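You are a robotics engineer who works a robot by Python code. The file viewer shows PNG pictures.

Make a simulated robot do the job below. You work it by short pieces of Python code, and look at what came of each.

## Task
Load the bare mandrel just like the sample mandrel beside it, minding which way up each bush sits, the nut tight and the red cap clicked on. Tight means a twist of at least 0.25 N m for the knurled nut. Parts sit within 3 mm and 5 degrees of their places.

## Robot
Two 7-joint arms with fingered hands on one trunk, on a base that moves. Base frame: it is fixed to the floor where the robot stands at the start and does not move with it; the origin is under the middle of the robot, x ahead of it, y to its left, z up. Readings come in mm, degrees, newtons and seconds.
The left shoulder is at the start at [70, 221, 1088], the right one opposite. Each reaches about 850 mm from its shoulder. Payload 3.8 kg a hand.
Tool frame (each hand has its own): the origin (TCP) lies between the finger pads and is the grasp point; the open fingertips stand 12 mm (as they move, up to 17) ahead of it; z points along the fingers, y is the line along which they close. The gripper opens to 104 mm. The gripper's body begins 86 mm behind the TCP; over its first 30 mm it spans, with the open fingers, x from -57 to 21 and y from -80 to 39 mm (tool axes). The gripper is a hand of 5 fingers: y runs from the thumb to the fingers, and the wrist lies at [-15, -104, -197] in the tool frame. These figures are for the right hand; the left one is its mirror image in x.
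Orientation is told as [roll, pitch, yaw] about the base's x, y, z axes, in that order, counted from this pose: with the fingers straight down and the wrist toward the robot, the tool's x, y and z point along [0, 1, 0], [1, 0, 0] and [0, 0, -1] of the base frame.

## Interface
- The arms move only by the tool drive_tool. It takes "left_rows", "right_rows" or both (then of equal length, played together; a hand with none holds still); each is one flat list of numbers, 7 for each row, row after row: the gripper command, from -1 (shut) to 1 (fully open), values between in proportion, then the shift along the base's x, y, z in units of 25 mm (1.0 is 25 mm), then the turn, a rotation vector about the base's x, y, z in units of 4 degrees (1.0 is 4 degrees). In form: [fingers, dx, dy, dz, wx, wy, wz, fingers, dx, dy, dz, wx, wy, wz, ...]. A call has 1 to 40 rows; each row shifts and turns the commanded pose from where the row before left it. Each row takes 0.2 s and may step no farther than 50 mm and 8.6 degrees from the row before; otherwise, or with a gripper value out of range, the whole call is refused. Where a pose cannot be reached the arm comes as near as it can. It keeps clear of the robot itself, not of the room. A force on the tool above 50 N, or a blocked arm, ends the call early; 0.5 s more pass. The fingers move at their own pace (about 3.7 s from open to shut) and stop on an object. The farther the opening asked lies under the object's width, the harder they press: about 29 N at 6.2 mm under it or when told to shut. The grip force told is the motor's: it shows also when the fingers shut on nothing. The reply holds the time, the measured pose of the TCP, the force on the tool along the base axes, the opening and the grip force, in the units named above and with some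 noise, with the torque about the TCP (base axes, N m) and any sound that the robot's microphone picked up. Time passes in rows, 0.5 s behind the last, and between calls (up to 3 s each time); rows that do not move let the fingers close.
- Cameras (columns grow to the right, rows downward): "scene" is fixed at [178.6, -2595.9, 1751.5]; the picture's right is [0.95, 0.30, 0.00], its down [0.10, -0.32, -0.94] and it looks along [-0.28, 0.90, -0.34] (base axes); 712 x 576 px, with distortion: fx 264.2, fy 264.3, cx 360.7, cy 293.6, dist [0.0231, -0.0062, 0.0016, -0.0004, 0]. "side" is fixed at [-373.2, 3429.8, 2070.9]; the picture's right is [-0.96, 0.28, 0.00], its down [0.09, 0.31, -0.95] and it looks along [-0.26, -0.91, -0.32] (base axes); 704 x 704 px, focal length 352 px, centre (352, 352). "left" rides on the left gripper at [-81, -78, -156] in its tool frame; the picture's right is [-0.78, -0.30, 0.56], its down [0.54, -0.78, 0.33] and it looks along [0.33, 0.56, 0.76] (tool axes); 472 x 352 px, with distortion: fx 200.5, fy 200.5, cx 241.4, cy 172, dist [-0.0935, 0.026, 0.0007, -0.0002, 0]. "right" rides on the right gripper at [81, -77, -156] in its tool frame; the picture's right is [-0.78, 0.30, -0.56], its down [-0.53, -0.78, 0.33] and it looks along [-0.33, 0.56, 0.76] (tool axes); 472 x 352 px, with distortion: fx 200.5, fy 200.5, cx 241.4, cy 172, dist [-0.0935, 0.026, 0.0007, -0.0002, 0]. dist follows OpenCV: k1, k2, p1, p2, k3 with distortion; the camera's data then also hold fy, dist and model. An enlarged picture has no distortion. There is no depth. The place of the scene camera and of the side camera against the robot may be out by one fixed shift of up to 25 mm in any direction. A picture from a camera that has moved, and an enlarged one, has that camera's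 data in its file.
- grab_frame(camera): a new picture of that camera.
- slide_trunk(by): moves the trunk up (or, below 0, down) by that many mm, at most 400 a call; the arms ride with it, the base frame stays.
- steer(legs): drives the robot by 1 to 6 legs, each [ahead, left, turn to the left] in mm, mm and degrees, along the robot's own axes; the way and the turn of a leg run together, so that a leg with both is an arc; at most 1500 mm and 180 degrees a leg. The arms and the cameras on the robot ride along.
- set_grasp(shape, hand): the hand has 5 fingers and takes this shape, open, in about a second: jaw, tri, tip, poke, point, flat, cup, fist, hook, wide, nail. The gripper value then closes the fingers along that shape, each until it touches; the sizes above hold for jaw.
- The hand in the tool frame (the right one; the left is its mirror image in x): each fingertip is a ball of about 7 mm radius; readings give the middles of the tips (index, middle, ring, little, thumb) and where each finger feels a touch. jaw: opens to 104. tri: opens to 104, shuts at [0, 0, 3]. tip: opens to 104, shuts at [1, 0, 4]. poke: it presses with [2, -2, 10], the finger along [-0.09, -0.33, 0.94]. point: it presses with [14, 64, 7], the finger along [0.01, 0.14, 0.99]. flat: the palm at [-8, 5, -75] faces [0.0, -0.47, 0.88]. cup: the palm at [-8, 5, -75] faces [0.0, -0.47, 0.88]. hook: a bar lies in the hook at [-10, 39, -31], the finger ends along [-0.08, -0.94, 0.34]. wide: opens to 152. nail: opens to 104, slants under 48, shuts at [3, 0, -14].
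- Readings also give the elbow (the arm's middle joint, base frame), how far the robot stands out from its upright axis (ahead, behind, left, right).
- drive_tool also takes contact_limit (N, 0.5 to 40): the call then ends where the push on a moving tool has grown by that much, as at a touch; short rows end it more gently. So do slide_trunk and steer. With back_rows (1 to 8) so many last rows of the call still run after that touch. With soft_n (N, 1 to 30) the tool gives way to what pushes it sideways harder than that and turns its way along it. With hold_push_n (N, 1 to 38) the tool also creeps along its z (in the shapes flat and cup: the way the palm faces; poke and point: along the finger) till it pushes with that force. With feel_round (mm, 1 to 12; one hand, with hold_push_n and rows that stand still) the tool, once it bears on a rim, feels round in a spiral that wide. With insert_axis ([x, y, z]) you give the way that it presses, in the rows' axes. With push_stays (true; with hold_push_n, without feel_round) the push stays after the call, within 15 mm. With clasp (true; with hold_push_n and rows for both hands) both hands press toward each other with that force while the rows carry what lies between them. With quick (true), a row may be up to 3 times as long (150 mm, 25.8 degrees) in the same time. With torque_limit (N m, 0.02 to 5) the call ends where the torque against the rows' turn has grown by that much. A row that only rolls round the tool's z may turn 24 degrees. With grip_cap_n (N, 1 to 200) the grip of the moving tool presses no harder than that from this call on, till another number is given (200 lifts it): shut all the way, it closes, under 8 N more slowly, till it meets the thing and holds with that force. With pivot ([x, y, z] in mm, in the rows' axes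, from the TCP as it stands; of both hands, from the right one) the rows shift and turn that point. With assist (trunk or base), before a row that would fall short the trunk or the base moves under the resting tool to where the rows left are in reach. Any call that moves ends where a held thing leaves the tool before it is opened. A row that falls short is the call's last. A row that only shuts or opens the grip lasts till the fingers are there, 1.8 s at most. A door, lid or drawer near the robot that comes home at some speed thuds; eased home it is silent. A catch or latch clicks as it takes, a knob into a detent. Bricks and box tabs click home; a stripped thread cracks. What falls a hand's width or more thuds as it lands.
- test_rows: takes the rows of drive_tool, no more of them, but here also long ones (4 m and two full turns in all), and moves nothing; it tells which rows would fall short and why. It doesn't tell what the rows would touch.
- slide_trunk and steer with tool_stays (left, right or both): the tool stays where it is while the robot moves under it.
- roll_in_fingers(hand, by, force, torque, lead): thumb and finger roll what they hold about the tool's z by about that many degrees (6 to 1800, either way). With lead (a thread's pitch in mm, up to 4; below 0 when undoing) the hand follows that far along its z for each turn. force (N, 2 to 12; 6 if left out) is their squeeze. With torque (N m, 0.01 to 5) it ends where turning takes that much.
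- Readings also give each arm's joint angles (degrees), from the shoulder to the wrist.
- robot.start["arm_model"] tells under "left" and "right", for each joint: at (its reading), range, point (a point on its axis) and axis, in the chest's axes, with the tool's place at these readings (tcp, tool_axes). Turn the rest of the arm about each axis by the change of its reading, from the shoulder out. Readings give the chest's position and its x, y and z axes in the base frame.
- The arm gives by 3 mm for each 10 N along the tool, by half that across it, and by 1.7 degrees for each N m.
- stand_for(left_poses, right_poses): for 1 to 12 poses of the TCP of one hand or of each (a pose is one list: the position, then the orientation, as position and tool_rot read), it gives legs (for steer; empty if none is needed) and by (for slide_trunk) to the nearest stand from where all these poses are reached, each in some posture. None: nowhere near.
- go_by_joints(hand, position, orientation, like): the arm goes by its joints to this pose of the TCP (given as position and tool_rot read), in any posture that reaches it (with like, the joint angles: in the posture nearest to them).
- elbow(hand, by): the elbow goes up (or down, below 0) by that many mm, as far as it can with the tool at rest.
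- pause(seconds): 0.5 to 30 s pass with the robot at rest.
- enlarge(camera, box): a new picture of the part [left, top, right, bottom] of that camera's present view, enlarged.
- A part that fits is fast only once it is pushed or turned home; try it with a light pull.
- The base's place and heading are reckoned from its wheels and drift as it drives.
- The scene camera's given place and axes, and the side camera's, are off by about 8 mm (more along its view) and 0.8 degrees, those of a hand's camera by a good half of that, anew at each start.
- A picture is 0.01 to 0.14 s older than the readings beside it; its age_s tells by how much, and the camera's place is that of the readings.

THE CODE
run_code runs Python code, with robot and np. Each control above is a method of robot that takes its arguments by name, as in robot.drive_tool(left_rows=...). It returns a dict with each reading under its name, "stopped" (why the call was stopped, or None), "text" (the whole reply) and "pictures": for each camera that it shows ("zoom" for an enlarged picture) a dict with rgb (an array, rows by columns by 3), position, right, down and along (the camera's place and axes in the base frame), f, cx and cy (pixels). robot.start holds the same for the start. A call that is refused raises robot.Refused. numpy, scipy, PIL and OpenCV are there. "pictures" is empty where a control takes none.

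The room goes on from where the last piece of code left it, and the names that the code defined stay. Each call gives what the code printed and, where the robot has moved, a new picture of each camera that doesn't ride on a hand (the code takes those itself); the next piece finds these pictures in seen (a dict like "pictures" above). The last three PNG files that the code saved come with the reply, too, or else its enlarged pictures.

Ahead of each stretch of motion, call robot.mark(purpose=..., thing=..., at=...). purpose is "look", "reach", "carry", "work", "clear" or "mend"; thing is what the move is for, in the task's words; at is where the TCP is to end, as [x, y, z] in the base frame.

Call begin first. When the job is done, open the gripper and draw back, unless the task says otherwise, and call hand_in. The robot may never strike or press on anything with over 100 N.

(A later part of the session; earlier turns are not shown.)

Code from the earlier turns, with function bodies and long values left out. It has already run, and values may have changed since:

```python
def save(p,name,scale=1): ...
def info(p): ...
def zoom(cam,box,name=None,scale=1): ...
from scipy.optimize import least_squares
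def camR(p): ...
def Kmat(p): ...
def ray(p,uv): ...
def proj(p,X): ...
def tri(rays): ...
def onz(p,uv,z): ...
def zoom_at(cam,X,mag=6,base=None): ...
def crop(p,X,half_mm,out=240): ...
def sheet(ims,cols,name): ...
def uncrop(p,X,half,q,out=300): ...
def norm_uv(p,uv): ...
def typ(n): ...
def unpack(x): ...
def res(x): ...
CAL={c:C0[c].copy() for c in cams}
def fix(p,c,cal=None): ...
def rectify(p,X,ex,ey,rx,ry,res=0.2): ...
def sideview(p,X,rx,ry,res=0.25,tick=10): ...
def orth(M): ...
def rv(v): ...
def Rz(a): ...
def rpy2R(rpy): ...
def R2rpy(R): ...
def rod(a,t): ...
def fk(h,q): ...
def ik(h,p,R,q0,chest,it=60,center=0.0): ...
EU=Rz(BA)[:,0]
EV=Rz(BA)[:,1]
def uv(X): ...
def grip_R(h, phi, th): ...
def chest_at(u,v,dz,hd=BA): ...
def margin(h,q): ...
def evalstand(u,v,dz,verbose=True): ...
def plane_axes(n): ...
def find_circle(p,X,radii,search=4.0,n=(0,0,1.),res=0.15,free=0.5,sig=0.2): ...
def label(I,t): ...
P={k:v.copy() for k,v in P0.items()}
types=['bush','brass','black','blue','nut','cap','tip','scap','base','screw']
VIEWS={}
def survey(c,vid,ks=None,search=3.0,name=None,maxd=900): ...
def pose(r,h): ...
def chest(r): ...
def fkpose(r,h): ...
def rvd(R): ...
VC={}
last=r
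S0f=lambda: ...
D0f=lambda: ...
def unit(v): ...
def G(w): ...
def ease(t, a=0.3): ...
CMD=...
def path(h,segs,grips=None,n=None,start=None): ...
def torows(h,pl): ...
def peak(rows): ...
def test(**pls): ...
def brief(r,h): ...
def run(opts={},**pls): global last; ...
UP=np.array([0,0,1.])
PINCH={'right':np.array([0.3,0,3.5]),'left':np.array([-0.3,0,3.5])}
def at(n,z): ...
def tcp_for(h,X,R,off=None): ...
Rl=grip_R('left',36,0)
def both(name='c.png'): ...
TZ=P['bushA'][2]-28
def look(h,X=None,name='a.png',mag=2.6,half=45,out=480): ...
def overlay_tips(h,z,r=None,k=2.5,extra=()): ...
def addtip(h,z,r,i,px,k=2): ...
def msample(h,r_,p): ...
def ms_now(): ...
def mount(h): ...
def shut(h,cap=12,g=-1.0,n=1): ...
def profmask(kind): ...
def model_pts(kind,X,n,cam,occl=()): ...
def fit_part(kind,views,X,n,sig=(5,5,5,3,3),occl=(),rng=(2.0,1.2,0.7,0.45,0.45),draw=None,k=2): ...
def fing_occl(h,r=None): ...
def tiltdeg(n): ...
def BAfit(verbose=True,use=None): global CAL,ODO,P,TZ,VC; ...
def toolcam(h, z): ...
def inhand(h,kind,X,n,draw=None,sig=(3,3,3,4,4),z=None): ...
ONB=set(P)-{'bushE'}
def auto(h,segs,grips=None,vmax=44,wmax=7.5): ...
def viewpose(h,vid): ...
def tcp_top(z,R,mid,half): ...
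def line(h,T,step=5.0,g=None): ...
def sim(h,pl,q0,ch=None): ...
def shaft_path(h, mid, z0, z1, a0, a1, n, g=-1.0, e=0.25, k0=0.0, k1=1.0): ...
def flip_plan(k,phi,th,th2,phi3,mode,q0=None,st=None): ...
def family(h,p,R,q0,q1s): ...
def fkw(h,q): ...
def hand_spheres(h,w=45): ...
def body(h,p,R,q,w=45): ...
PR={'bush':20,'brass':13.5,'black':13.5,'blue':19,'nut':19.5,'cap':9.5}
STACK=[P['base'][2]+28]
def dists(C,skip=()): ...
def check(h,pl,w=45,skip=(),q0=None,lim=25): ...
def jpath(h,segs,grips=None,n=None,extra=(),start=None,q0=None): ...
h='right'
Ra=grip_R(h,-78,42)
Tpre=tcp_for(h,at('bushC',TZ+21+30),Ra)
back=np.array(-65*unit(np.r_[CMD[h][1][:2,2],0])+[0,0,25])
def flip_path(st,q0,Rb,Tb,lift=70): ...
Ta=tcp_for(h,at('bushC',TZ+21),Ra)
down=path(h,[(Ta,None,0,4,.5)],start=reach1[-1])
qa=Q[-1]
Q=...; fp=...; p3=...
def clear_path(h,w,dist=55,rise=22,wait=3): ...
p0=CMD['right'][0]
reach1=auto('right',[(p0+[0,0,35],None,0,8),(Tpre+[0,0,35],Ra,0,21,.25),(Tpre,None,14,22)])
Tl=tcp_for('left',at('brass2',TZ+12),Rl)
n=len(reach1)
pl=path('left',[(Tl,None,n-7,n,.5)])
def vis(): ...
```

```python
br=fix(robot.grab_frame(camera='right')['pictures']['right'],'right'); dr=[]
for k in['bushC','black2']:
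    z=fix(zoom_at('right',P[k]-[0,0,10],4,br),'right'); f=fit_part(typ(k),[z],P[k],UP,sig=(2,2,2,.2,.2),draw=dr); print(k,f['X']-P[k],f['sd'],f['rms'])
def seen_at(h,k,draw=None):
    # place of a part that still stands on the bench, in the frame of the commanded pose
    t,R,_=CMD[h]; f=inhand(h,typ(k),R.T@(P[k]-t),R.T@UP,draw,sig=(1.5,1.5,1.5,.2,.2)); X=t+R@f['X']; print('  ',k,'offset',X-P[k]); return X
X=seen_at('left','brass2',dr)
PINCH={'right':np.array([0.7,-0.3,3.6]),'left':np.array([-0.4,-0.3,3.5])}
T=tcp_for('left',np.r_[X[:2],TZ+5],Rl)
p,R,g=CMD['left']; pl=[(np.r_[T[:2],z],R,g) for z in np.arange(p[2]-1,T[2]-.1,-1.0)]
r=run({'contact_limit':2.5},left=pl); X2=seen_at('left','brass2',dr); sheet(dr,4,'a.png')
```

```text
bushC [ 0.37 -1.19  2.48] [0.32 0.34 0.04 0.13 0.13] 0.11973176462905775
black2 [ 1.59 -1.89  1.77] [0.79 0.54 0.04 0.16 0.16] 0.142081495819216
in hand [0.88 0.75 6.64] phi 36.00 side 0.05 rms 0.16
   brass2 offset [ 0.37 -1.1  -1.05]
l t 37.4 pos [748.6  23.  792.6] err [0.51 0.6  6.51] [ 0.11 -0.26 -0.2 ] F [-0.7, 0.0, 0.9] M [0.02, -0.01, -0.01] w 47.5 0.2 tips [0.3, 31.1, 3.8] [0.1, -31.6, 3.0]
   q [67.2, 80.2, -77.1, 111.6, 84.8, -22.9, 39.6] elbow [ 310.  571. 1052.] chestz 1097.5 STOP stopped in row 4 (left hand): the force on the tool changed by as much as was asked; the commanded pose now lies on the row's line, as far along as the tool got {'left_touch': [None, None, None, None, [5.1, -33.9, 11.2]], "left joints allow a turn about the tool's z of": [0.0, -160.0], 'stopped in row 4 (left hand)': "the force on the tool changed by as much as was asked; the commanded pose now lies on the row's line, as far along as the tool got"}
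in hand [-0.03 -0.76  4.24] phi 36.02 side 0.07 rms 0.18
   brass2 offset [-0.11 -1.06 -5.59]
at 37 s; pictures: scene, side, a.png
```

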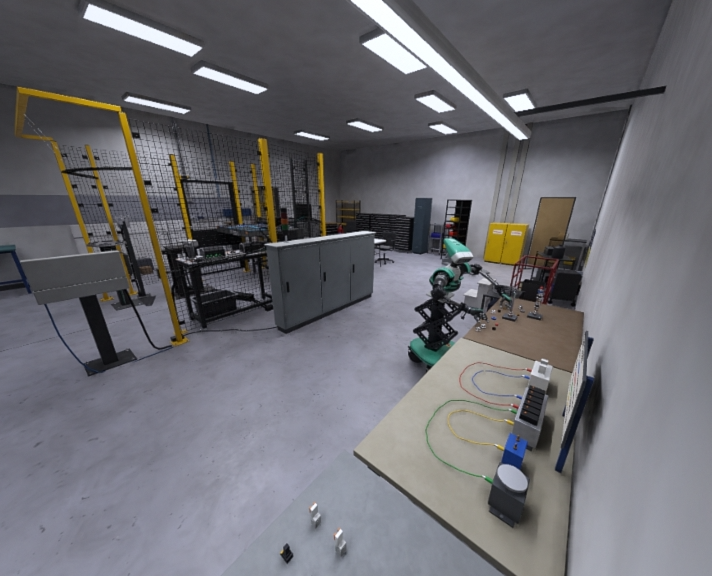

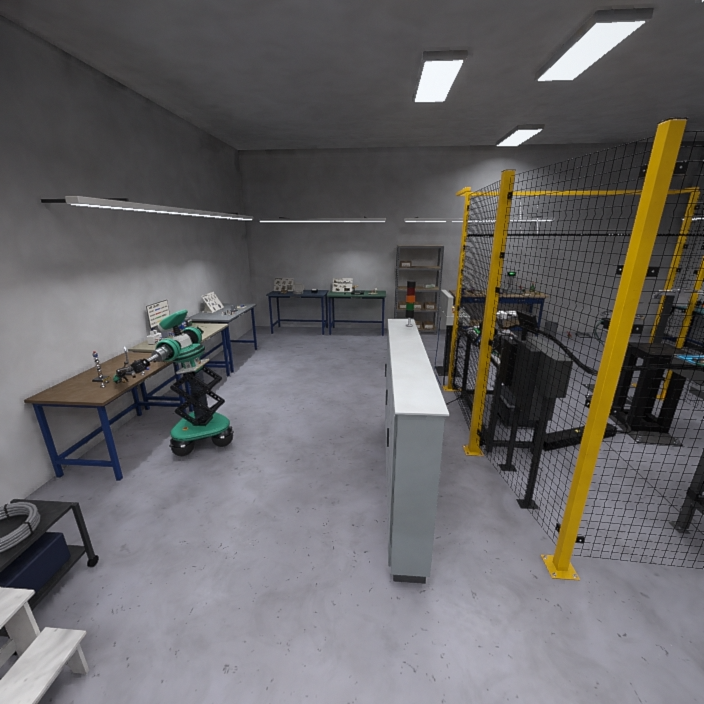

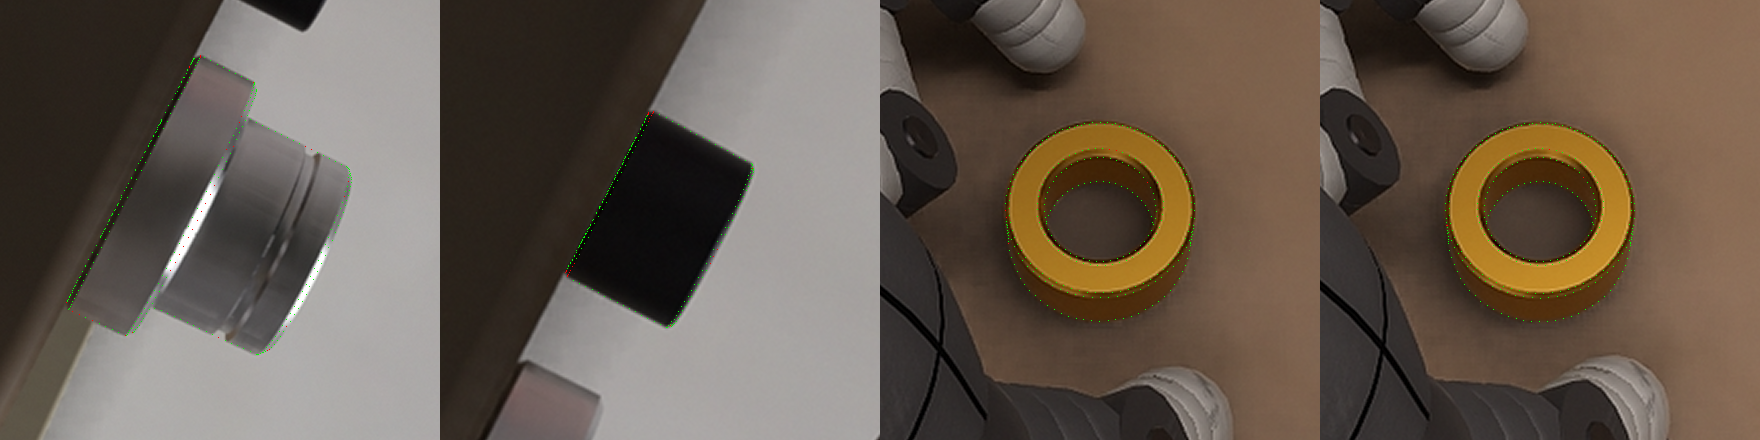

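```python
CMD['left'][0][2]=792.0
r=shut('left',8); ms_now()
dr=[]; t,R=pose(last,'left'); H=inhand('left','brass',np.array([0,-.3,4.]),R.T@UP,dr)
zs=look('left',mag=3,half=40)
```

```text
l t 39.3 pos [748.6  23.3 792.8] err [0.51 0.9  0.8 ] [ 0.11 -0.26 -0.2 ] F [-0.1, 0.1, 1.8] M [0.02, 0.03, 0.01] w 19.8 3.5 tips [0.0, 16.6, 4.2] [-1.2, -20.1, 2.4]
   q [67.2, 80.3, -77.0, 111.6, 84.8, -22.9, 39.6] elbow [ 310.  571. 1052.] chestz 1097.6   {'left_mean force': [-0.43, 0.21, 1.45], 'left_touch': [[-0.6, 11.5, 4.9], None, None, None, [0.4, -17.1, 5.2]], 'right_mean force': [0.03, -0.11, 0.01], "left joints allow a turn about the tool's z of": [0.0, -160.0]}
in hand [ 0.62 -0.75  5.3 ] phi 36.17 side 1.37 rms 0.14
at 39 s; pictures: scene, side, a.png
```

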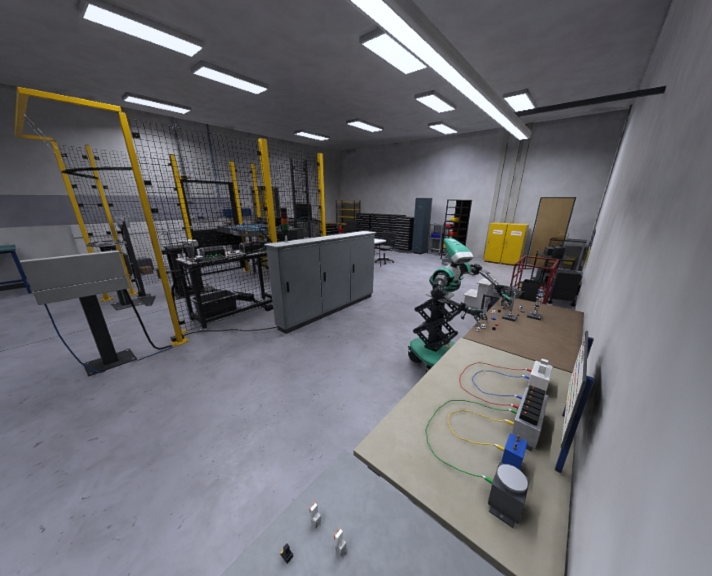

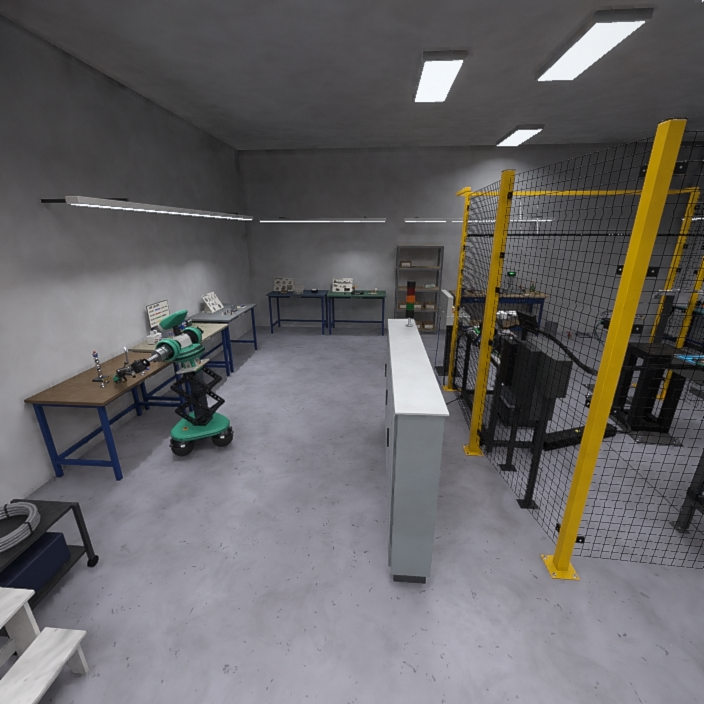

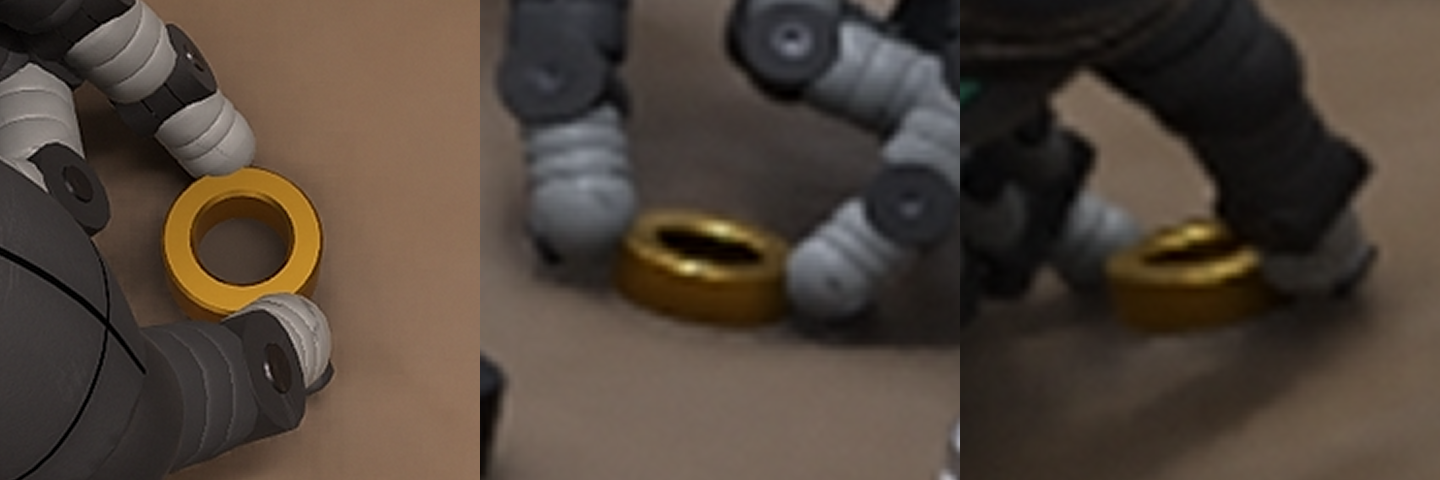

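```python
robot.mark(purpose='carry',thing='first brass spacer onto the mandrel',at=at('tip',STACK[-1]+14).tolist())
p,R,g=CMD['left']
r=run(left=path('left',[(p+[0,0,14],None,2,5,.5)]))
H=inhand('left','brass',H['X'],H['n'],dr)
zs=look('left',mag=3,half=40)
```

```text
l t 40.8 pos [748.1  22.5 805.2] err [ 0.01  0.1  -0.8 ] [ 0.11 -0.26 -0.2 ] F [-0.6, -0.2, 0.1] M [-0.01, 0.0, 0.0] w 19.9 3.5 tips [0.0, 16.6, 4.2] [-1.2, -20.1, 2.4]
   q [68.1, 81.1, -75.9, 112.8, 85.1, -24.6, 40.4] elbow [ 307.  571. 1051.] chestz 1097.5   {'left_touch': [[-0.9, 11.7, 5.4], None, None, None, [-0.2, -13.6, 3.0]], "left joints allow a turn about the tool's z of": [0.0, -150.0]}
in hand [ 0.97 -0.57  5.69] phi 35.48 side 1.04 rms 0.13
at 41 s; pictures: scene, side, a.png
```

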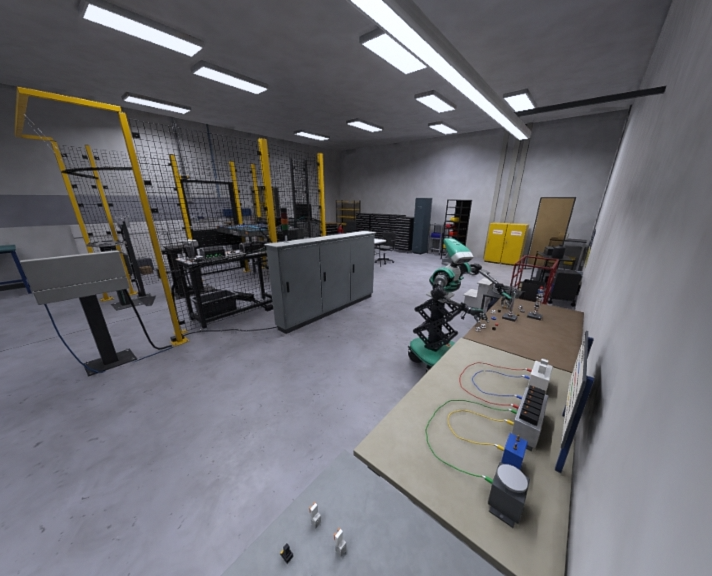

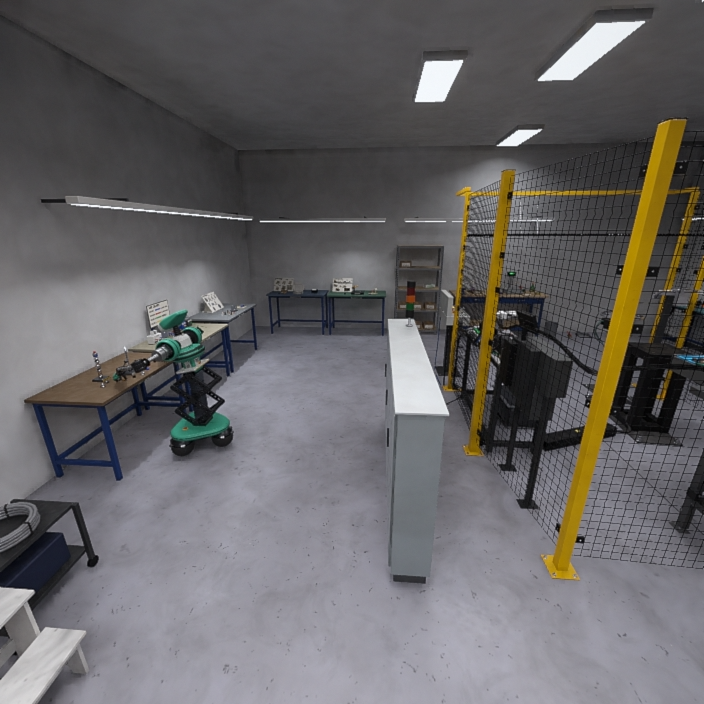

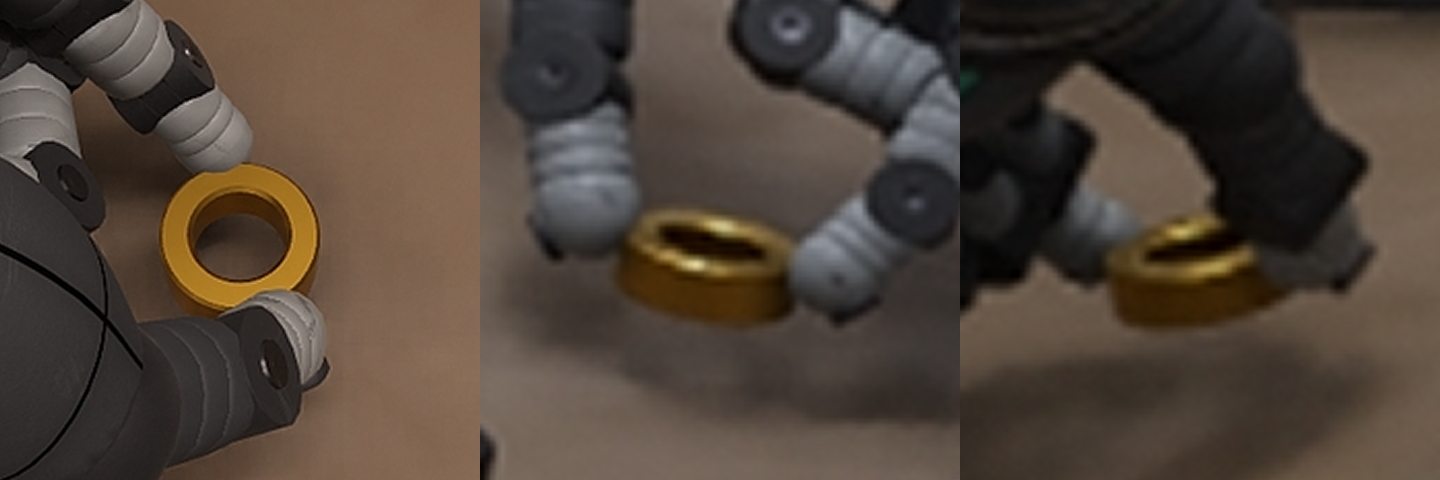

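```python
_ls=least_squares
def BAfit2(verbose=False):
    # as BAfit, with the bench height that the fingers felt
    global least_squares
    nm=[n for n in P if n!='base']; iz=2*len(nm)+types.index('bush')
    least_squares=lambda f,x0:_ls(lambda x:np.r_[f(x),(x[iz]-807.8)/0.3],x0)
    try: BAfit(verbose)
    finally: least_squares=_ls
ONB-={'brass2'}; BAfit2(True); tipz=P['tip'][2]; STACK=[P['base'][2]+28]
HT={'bush':28,'brass':10,'black':17,'blue':12}
def carry_path(h,T,Rp,over=22):
    p0=CMD[h][0]
    return auto(h,[(np.r_[p0[:2],T[2]+over],None,0,11),(T+[0,0,over],Rp,1,15),(T,None,12.5,17,.5)])
Rp=grip_R('left',36,10); mid=H['X']-5*H['n']
pl=carry_path('left',tcp_top(tipz+10+7,Rp,mid,5),Rp); check('left',pl,22)
r=run(left=pl); ms_now()
H=inhand('left','brass',H['X'],H['n'])
zs=look('left',mag=3.6,half=35); o=survey('left','L4',ks=vis(),name='b.png')
```

```text
rms 0.46 tip [ 749.11 -194.13 1052.47] [0.53 0.47] 0.47 basez 814.71 TZ 780.06
left [ 3.62 -3.22 -9.21 -0.26 -0.13 -0.12] [0.49 0.48 0.65 0.08 0.08 0.08]
right [-0.36 -4.27  1.88 -0.19  0.36 -0.36] [0.48 0.46 0.63 0.08 0.07 0.07]
outl [('side', 'base', [1.0, -2.7])] tips [ 0.18 -0.24  0.01  0.38 -0.14  1.09 -0.82 -0.96]
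R4 [ 0.2  -0.29  0.13 -0.03 -0.02 -0.03]
R5 [-0.52  0.11  0.37 -0.02 -0.02  0.03]
L3 [-0.01 -0.17  0.05 -0.12 -0.03  0.  ]
left 19 rows; ik err 0.0 margin 27 qstep 6 min|q6| 25 end [100.  41. -64.  92.  86. -64.  54.] {'bench': (17.7, 'thumb', 1), 'shaft': (14.6, 'thumb', 19), 'other': (337.2, 'thumb', 19)}
l t 44.8 pos [ 751.3 -191.8 1073.3] err [ 0.27  0.45 -1.34] [-0.12 -0.39  0.  ] F [0.2, 0.8, -0.4] M [-0.04, 0.0, 0.0] w 20.3 3.9 tips [0.0, 16.6, 4.2] [-1.2, -20.1, 2.4]
   q [99.1, 40.9, -64.0, 92.4, 85.3, -64.2, 54.0] elbow [ 477.  458. 1091.] chestz 1097.6   {'left_touch': [[-0.6, 12.5, 5.1], None, None, None, [0.1, -13.6, 2.6]], "left joints allow a turn about the tool's z of": [110.0, -100.0]}
in hand [-0.19 -1.3   3.64] phi 35.42 side 1.49 rms 0.14
at 45 s; pictures: scene, side, a.png, b.png
```

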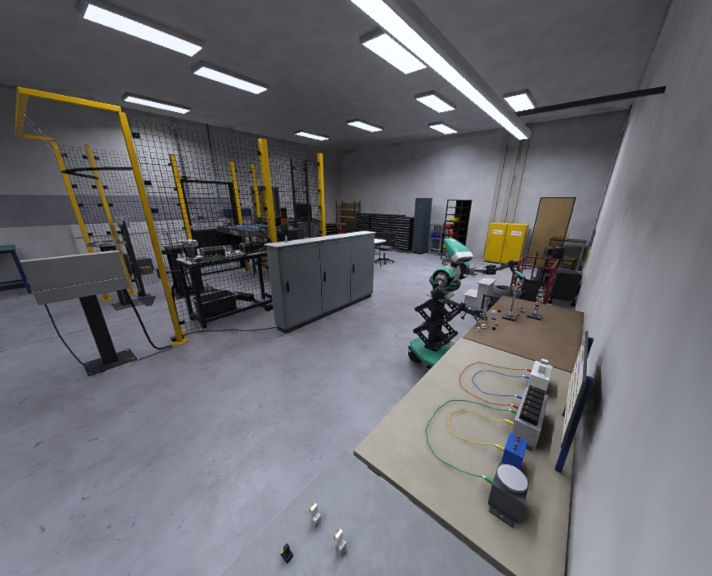

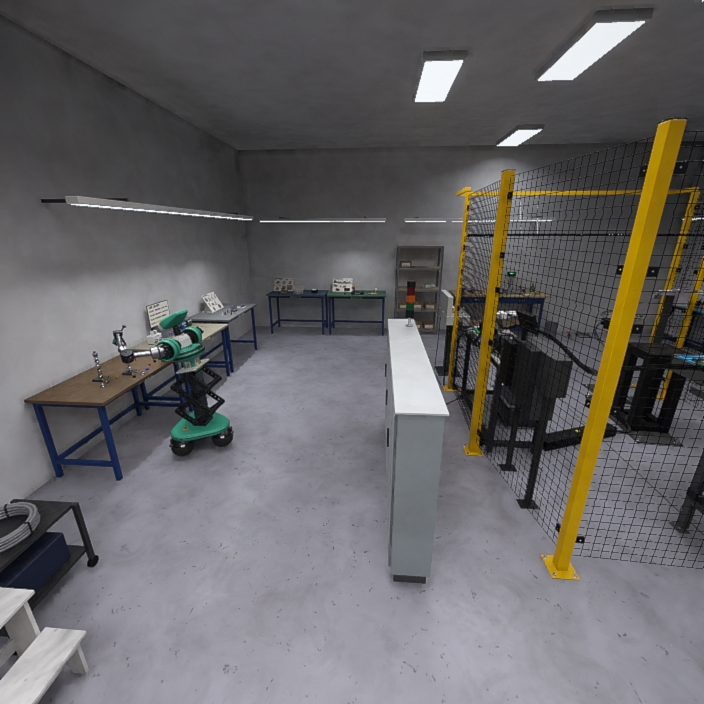

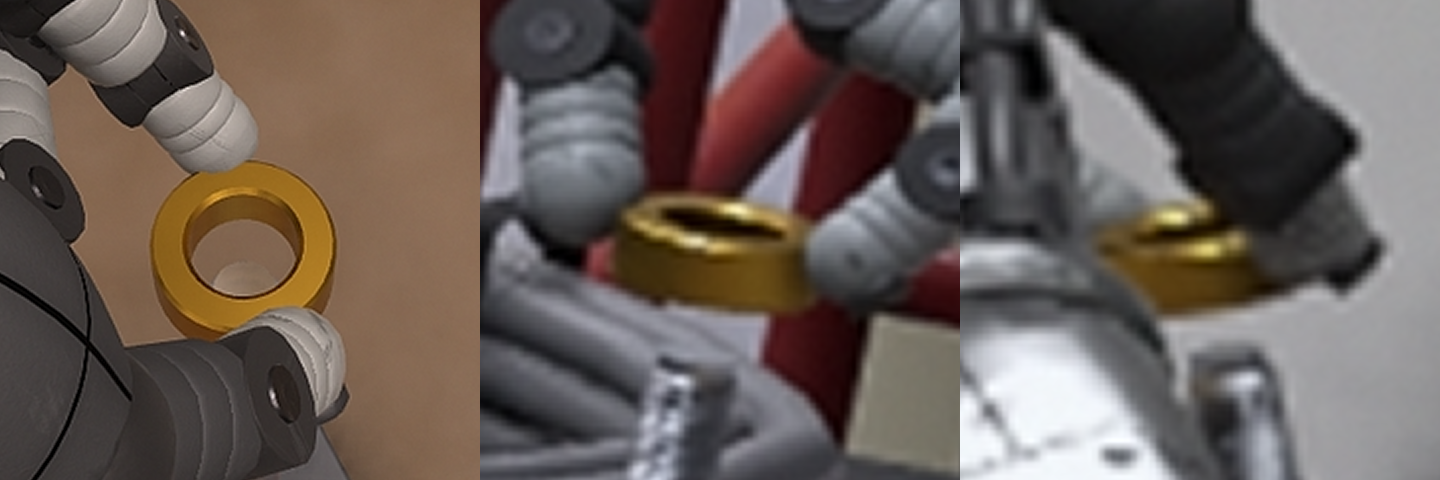

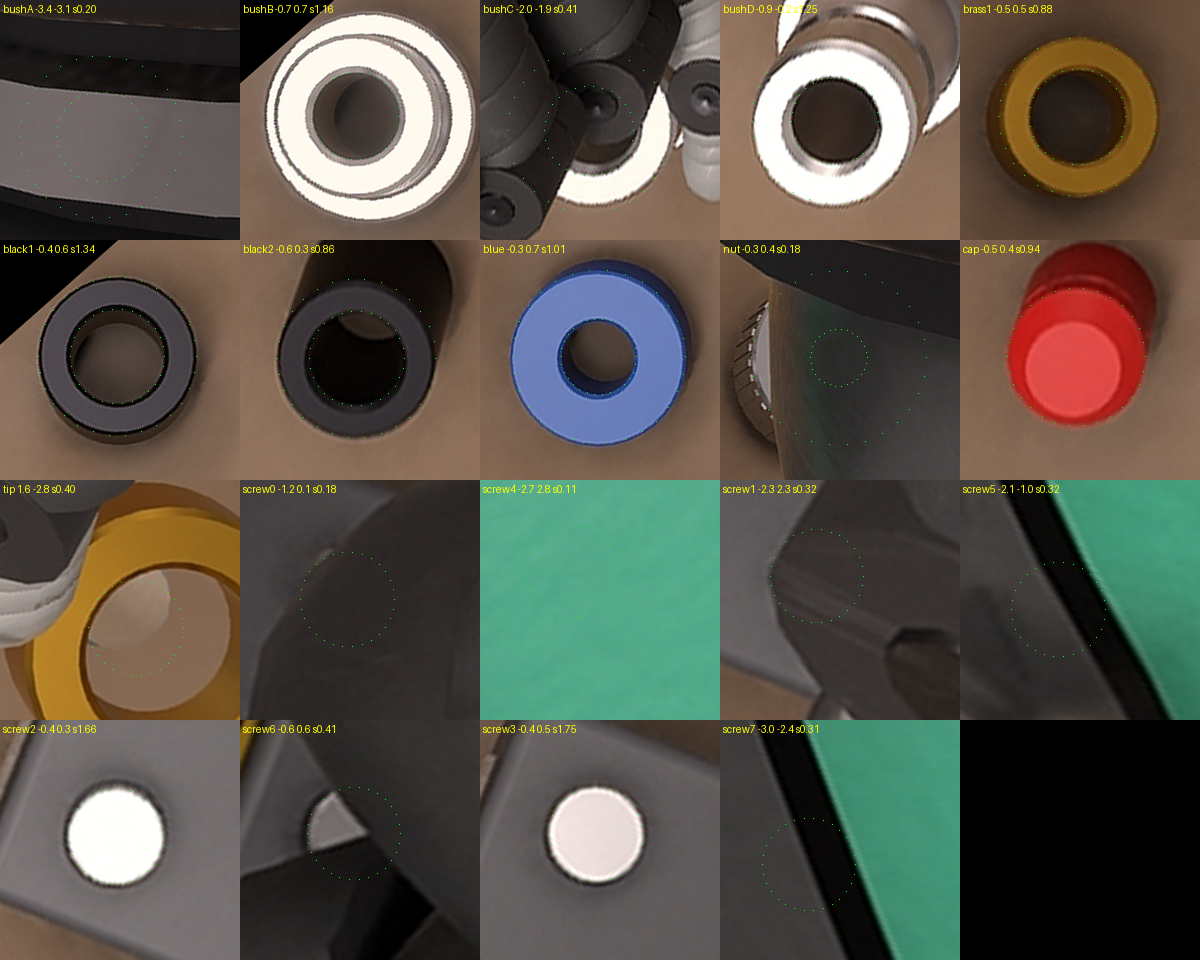

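```python
def pnp(h,vid):
    ob=[o for o in VIEWS[vid].values() if o['s']>0.55]
    def rs(x):
        D=CAL[h]+x; e=[]
        for o in ob:
            Xc=((P[o['k']]-o['pos'])@o['R']-D[:3])@rv(np.radians(D[3:])); ee=(Xc[:2]-o['n']*Xc[2])/0.35; e+=list(ee/(1+(ee/2)**2)**.25)
        return np.r_[e,x/[.7,.7,.7,.11,.11,.11]]
    s=_ls(rs,np.zeros(6)); VC[vid]=s.x; return viewpose(h,vid)+(len(ob),)
def worldcam(h,z,tv,Rv):
    q=toolcam(h,z); q['position']=tv+Rv@q['position']
    for k in('right','down','along'): q[k]=Rv@q[k]
    return q
def tipcam(c,X,draw=None):
    z=fix(zoom_at(c,X,8,S0f() if c=='scene' else D0f()),c); f=fit_part('tip',[z],P['tip'],UP,sig=(2,2,2,.01,.01),draw=draw)
    z['position']=z['position']-(f['X']-P['tip']); print('  ',c,'tip shift',f['X']-P['tip']); return z
NV=[10]
def locate(h,kind,H,fixed=('scene',),name='a.png'):
    NV[0]+=1; vid=h[0].upper()+str(NV[0]); survey(h,vid,ks=[k for k in vis() if k!='tip'])
    t,R=pose(last,h); tv,Rv,nf=pnp(h,vid) if VIEWS[vid] else (t,R,0)
    print('tool by vision - cmd',tv-CMD[h][0],rvd(Rv@CMD[h][1].T),nf); dr=[]
    b=fix(robot.grab_frame(camera=h)['pictures'][h],h); z=zoom_at(h,t+R@PINCH[h],3.6,b)
    views=[worldcam(h,z,tv,Rv)]+[tipcam(c,t) for c in fixed]
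    rr=dict(last); rr[h+'_position']=tv; rr[h+'_tool_rot']=R2rpy(Rv)
    f=fit_part(kind,views,tv+Rv@H['X'],Rv@H['n'],sig=(1,1,1,3,3),occl=fing_occl(h,rr),draw=dr)
    c=f['X']-f['n']*HT[kind]/2; off=c-P['tip']; print('centre - tip',off,'tilt',tiltdeg(f['n']*np.sign(f['n'][2])),'rms %.2f'%f['rms'],'in tool',Rv.T@(f['X']-tv))
    if name: sheet(dr,len(dr),name)
    return dict(X=Rv.T@(f['X']-tv),n=Rv.T@f['n'],off=off,nw=f['n'])
def down_to(h,dxy,dz,step=5.0):
    p,R,g=CMD[h]; n=int(np.ceil(abs(dz)/step)); d=np.r_[dxy[:2],0]
    return [(p+d*0.7+[0,0,-1],R,g)]+[(p+d+[0,0,-1+(dz+1)*(i+1)/n],R,g) for i in range(n)]
H=locate('left','brass',dict(X=np.array([.4,-.9,4.6]),n=H['n']))
```

```text
tool by vision - cmd [ 0.44 -0.39 -0.28] [-0.15 -0.52  0.05] 9
   scene tip shift [0.96 0.04 0.96]
centre - tip [-0.12  0.33 14.41] tilt [0.96 0.05] rms 0.37 in tool [-0.38 -1.46  3.32]
at 45 s; pictures: a.png
```

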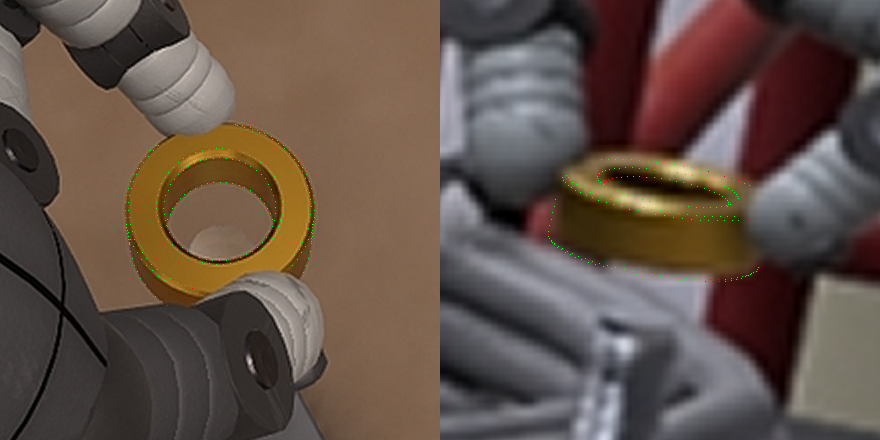

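```python
def place(h,kind,H,lim=5,gap=1.0):
    """from the hover: thread on under a force limit, slide down, stop just over the seat"""
    zc=P['tip'][2]+H['off'][2]; zb=zc-HT[kind]/2; z0=CMD[h][0][2]; seat=STACK[-1]
    z1=max(P['tip'][2]-45,seat+gap)
    r=run({'contact_limit':lim},**{h:down_to(h,-H['off'],z1-zb)})
    if r['stopped']: return r
    if z1>seat+gap:
        d=z1-seat-gap; r=run(**{h:path(h,[(CMD[h][0]-[0,0,d],None,0,max(3,round(d/14)+1),.3)])})
    return r
r=place('left','brass',H,4,gap=0.5)
zs=look('left',mag=3,half=40)
```

```text
l t 48.2 pos [ 753.2 -191.5 1020.2] err [ 2.05  1.08 -0.03] [-0.12 -0.39  0.  ] F [-0.1, -1.0, -1.5] M [0.0, 0.01, 0.02] w 20.2 3.6 tips [0.0, 16.6, 4.2] [-1.2, -20.1, 2.4]
   q [94.9, 43.5, -67.2, 95.9, 82.8, -58.2, 54.4] elbow [ 469.  465. 1070.] chestz 1096.0   {'left_touch': [[-0.6, 12.9, 4.9], None, None, None, [0.1, -13.9, 3.3]], "left joints allow a turn about the tool's z of": [110.0, -110.0]}
l t 50.9 pos [ 752.  -191.9  854.9] err [ 0.85  0.68 -1.07] [-0.12 -0.39  0.  ] F [0.1, -0.7, 0.0] M [-0.04, -0.04, 0.02] w 21.8 3.9 tips [0.0, 16.6, 4.2] [-1.2, -20.1, 2.4]
   q [78.8, 44.5, -73.4, 95.6, 71.6, -41.5, 52.6] elbow [ 455.  469. 1006.] chestz 1097.0   {'left_touch': [[-1.1, 12.3, 3.2], None, None, None, [-0.9, -13.8, 2.7]], "left joints allow a turn about the tool's z of": [100.0, -130.0]}
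at 51 s; pictures: scene, side, a.png
```

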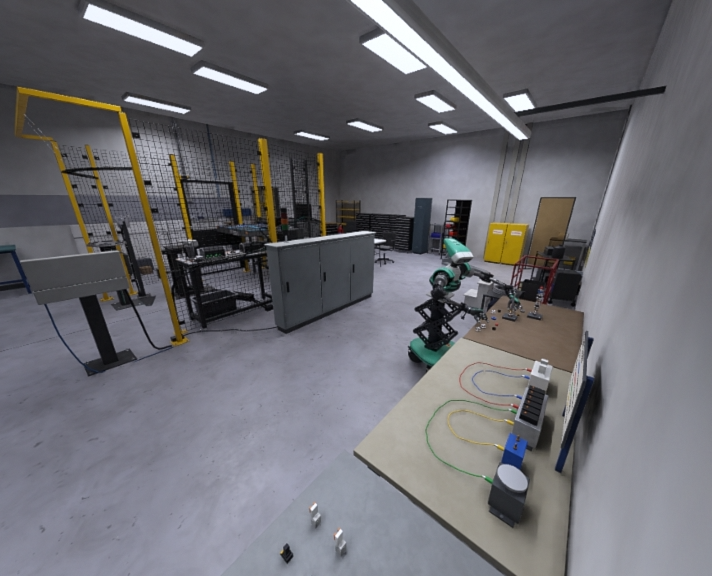

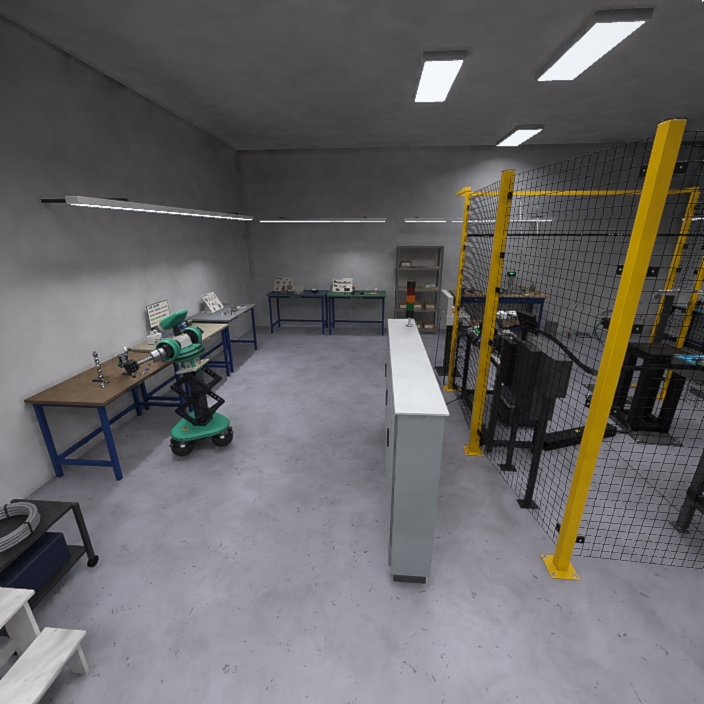

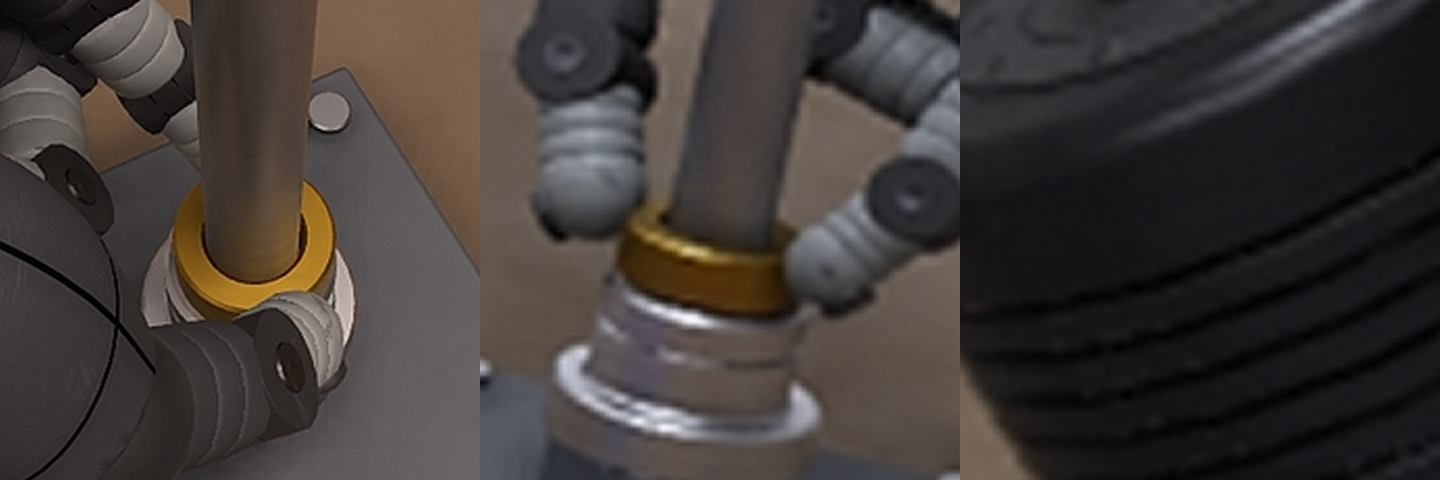

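```python
STACK.append(STACK[-1]+10)
pl=clear_path('left',48); check('left',pl,48)
robot.mark(purpose='clear',thing='first brass spacer',at=pl[-1][0].tolist())
r=run(left=pl)
dr=[]; X=seen_at('right','bushC',dr); X=np.r_[(X[:2]+P['bushC'][:2])/2,X[2]]
Ta=tcp_for('right',X-[0,0,8],Ra)
Rl=grip_R('left',36,10); Tl=tcp_for('left',at('black1',TZ+50),Rl)
pll=auto('left',[(Tl,Rl,0,7,.45)]); n=len(pll); plr=path('right',[(Ta,None,n-5,n,.5)]); check('left',pll,48); check('right',plr,52)
robot.mark(purpose='reach',thing='second bush (right hand); the left hand goes on to the first black spacer',at=Ta.tolist())
r=run(left=pll,right=plr); ms_now()
X=seen_at('right','bushC',dr); print('pinch - axis',CMD['right'][0]+Ra@PINCH['right']-X)
zs=look('right',mag=2.4,half=50)
```

```text
left 8 rows; ik err 0.0 margin 49 qstep 4 min|q6| 42 end [ 80.  50. -71.  95.  82. -43.  42.] {'shaft': (11.4, 'curl', 1), 'stack': (2.6, 'thumb', 1), 'other': (271.3, 'thumb', 1)}
l t 53.9 pos [ 781. -145.  878.] err [1.2  0.63 0.03] [-0.12 -0.39  0.  ] F [0.8, -0.1, -1.1] M [0.0, -0.01, 0.02] w 47.6 0.0 tips [0.0, 31.0, 3.2] [0.4, -31.9, 2.7]
   q [80.1, 50.7, -71.3, 94.8, 82.3, -42.7, 42.3] elbow [ 438.  494. 1022.] chestz 1097.3   {"left joints allow a turn about the tool's z of": [100.0, -130.0]}
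in hand [19.35 -0.67  8.01] phi -77.88 side 0.12 rms 0.13
   bushC offset [-0.1  -0.86  2.21]
left 7 rows; ik err 0.0 margin 25 qstep 6 min|q6| 33 end [ 70.  72. -74. 119.  74. -33.  51.] {'other': (321.2, 'thumb', 3)}
right 7 rows; ik err 0.0 margin 9 qstep 2 min|q6| 77 end [  87.   71. -125.  131.  -36.  -79.   37.] {'bench': (14.4, 'index', 7), 'bushC': (5.4, 'thumb', 7), 'other': (324.0, 'palm', 1)}
l t 55.8 pos [688.9 -65.1 832.9] err [1.21 0.85 0.24] [ 0.07 -0.27 -0.1 ] F [-0.9, 0.8, 0.9] M [-0.01, 0.03, 0.01] w 47.7 0.0 tips [0.0, 31.0, 3.2] [0.4, -31.9, 2.7]
   q [68.9, 72.0, -72.1, 119.8, 74.1, -33.2, 50.6] elbow [ 344.  556. 1032.] chestz 1097.4   {"left joints allow a turn about the tool's z of": [10.0, -140.0], "right joints allow a turn about the tool's z of": [190.0, -180.0]}
r t 55.8 pos [ 510.9 -460.8  800.9] err [ 1.37 -0.17 -2.4 ] [ 0.29 -0.21  0.2 ] F [0.3, 0.8, -0.2] M [0.01, -0.01, -0.01] w 52.1 0.0 tips [-0.1, 33.0, 4.4] [0.0, -34.2, 3.8]
   q [83.7, 72.4, -121.3, 131.4, -36.9, -77.8, 36.4] elbow [ 328. -423. 1038.] chestz 1097.4   {"left joints allow a turn about the tool's z of": [10.0, -140.0], "right joints allow a turn about the tool's z of": [190.0, -180.0]}
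in hand [-6.77 -0.59  1.39] phi -78.00 side 0.02 rms 0.18
   bushC offset [-0.54  0.04  1.97]
pinch - axis [ 0.48 -0.47 -7.77]
at 56 s; pictures: scene, side, a.png
```

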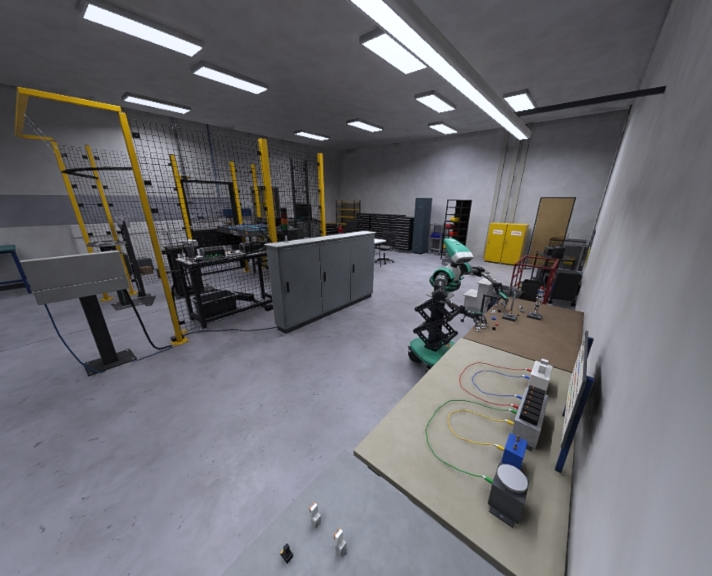

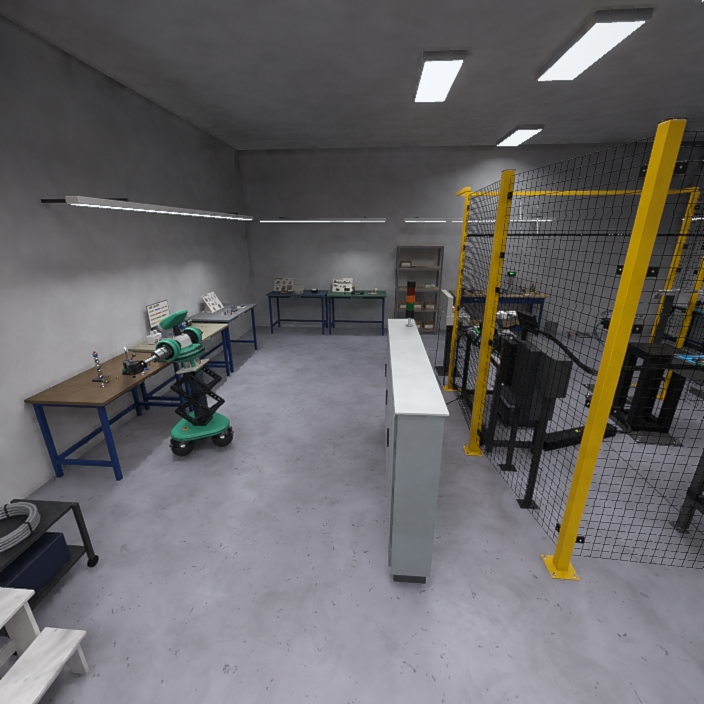

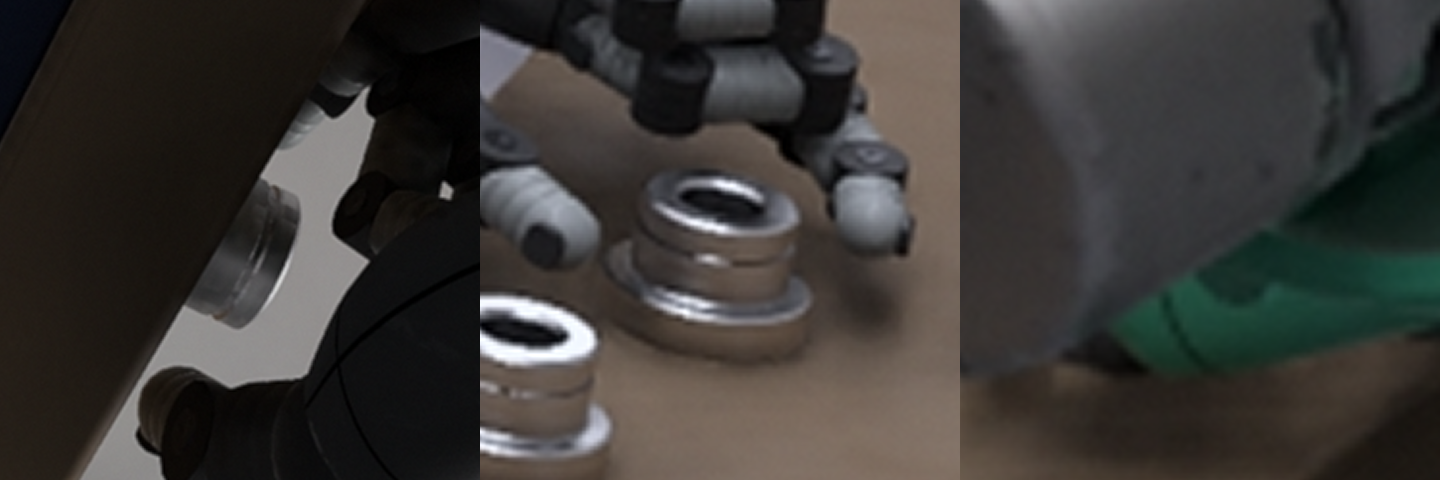

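```python
r=shut('right',14); ms_now(); h='right'
H=inhand(h,'bush',np.array([-6.8,-.6,1.4]),Ra.T@UP,sig=(1.5,1.5,1.5,2,2))
ONB-={'bushC'}
def flip_path(Rb,Tb,lift=85,side=70,n=36):
    ch=chest(last); st=CMD[h]; qa=ik(h,st[0],st[1],last[h+'_joint angles'],ch)[0]
    fam=family(h,Tb,Rb,[40,10,-20,105,60,-40,60],[-15,-20,-25,-30,-35,-40,-45]); qb=min(fam,key=lambda f:np.linalg.norm(f[0]-qa))[0]
    jp=jpath(h,[(qb,1.5,n-4)],n=n)
    # keep the turn of the joint path, but lead the fingers on a plain arc
    pp=path(h,[(st[0]+[0,0,60],None,0,7,.5),(np.r_[st[0][:2],Tb[2]+22],None,6,n-6,.3),(Tb+[0,0,22]-side*EV,None,1.5,n-8,.3),(Tb+[0,0,22],None,n-14,n-1.5,.45),(Tb,None,n-5,n,.5)])
    return [(a[0],b[1],-1.0) for a,b in zip(pp,jp)]
n_t=Ra.T@UP; mid=H['X']-14*n_t
th2=-24; Rb=grip_R(h,102,th2); Tb=at('tip',tipz+14+8)-Rb@mid
fp=flip_path(Rb,Tb); Q=check(h,fp,25); print(np.array([uv(p[0]) for p in fp])[::3].round().tolist()); print(Q[::4].round())
p3=shaft_path(h,PINCH[h],1070,990,(102,th2),(102,th2),2)+shaft_path(h,PINCH[h],990,861,(102,th2),(78,th2),2)
test(right=fp+p3); print(peak(torows(h,fp)))
```

```text
r t 57.7 pos [ 510.8 -460.8  800.7] err [ 1.27 -0.17 -2.6 ] [0.32 0.01 0.2 ] F [-0.2, 0.1, 0.8] M [0.02, -0.01, 0.0] w 23.5 14.3 tips [-0.3, 17.8, 4.1] [-0.2, -19.5, 2.9]
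   q [83.7, 72.4, -121.4, 131.4, -36.9, -77.8, 36.4] elbow [ 328. -423. 1038.] chestz 1097.4   {'left_mean force': [0.03, 0.26, 0.04], 'right_mean force': [-0.16, -0.23, -0.04], 'right_touch': [[-0.1, 14.9, 3.4], None, None, None, [-0.2, -15.3, 1.7]], "right joints allow a turn about the tool's z of": [190.0, -180.0]}
in hand [-7.36 -0.3   1.06] phi -78.14 side 0.59 rms 0.23
right 36 rows; ik err 0.0 margin 0 qstep 8 min|q6| 28 end [ 60.  37. -57. 114. -22. -33. 172.] {'bench': (15.5, 'index', 1), 'shaft': (12.0, 'thumb', 36), 'other': (172.1, 'thumb', 36)}
[[642.0, -243.0, 804.0], [644.0, -240.0, 842.0], [654.0, -219.0, 864.0], [673.0, -179.0, 875.0], [693.0, -136.0, 909.0], [713.0, -94.0, 949.0], [734.0, -51.0, 990.0], [753.0, -10.0, 1030.0], [765.0, 22.0, 1068.0], [768.0, 53.0, 1088.0], [768.0, 81.0, 1089.0], [768.0, 90.0, 1074.0]]
[[  84.   72. -121.  131.  -36.  -78.   36.]
 [  89.   78. -118.  139.  -30.  -74.   32.]
 [  92.   79. -113.  140.  -24.  -63.   48.]
 [  97.   79. -106.  138.  -12.  -49.   68.]
 [  99.   75.  -98.  133.   -2.  -37.   92.]
 [  94.   67.  -88.  125.   -1.  -30.  123.]
 [  81.   57.  -72.  119.   -7.  -28.  155.]
 [  66.   44.  -60.  116.  -16.  -33.  172.]
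 [  63.   38.  -58.  114.  -19.  -35.  172.]]
right 40 peak [63.8 12. ]
every row is in reach
right fingertips at the last pose, as now bent (base frame): [[763.0, -207.0, 858.0], [707.0, -232.0, 861.0], [696.0, -237.0, 847.0], [690.0, -241.0, 838.0], [736.0, -181.0, 859.0]]
(np.float64(20.68288416886502), np.float64(8.723658737893963))
at 58 s; pictures: scene, side, 425_zoom.png
```

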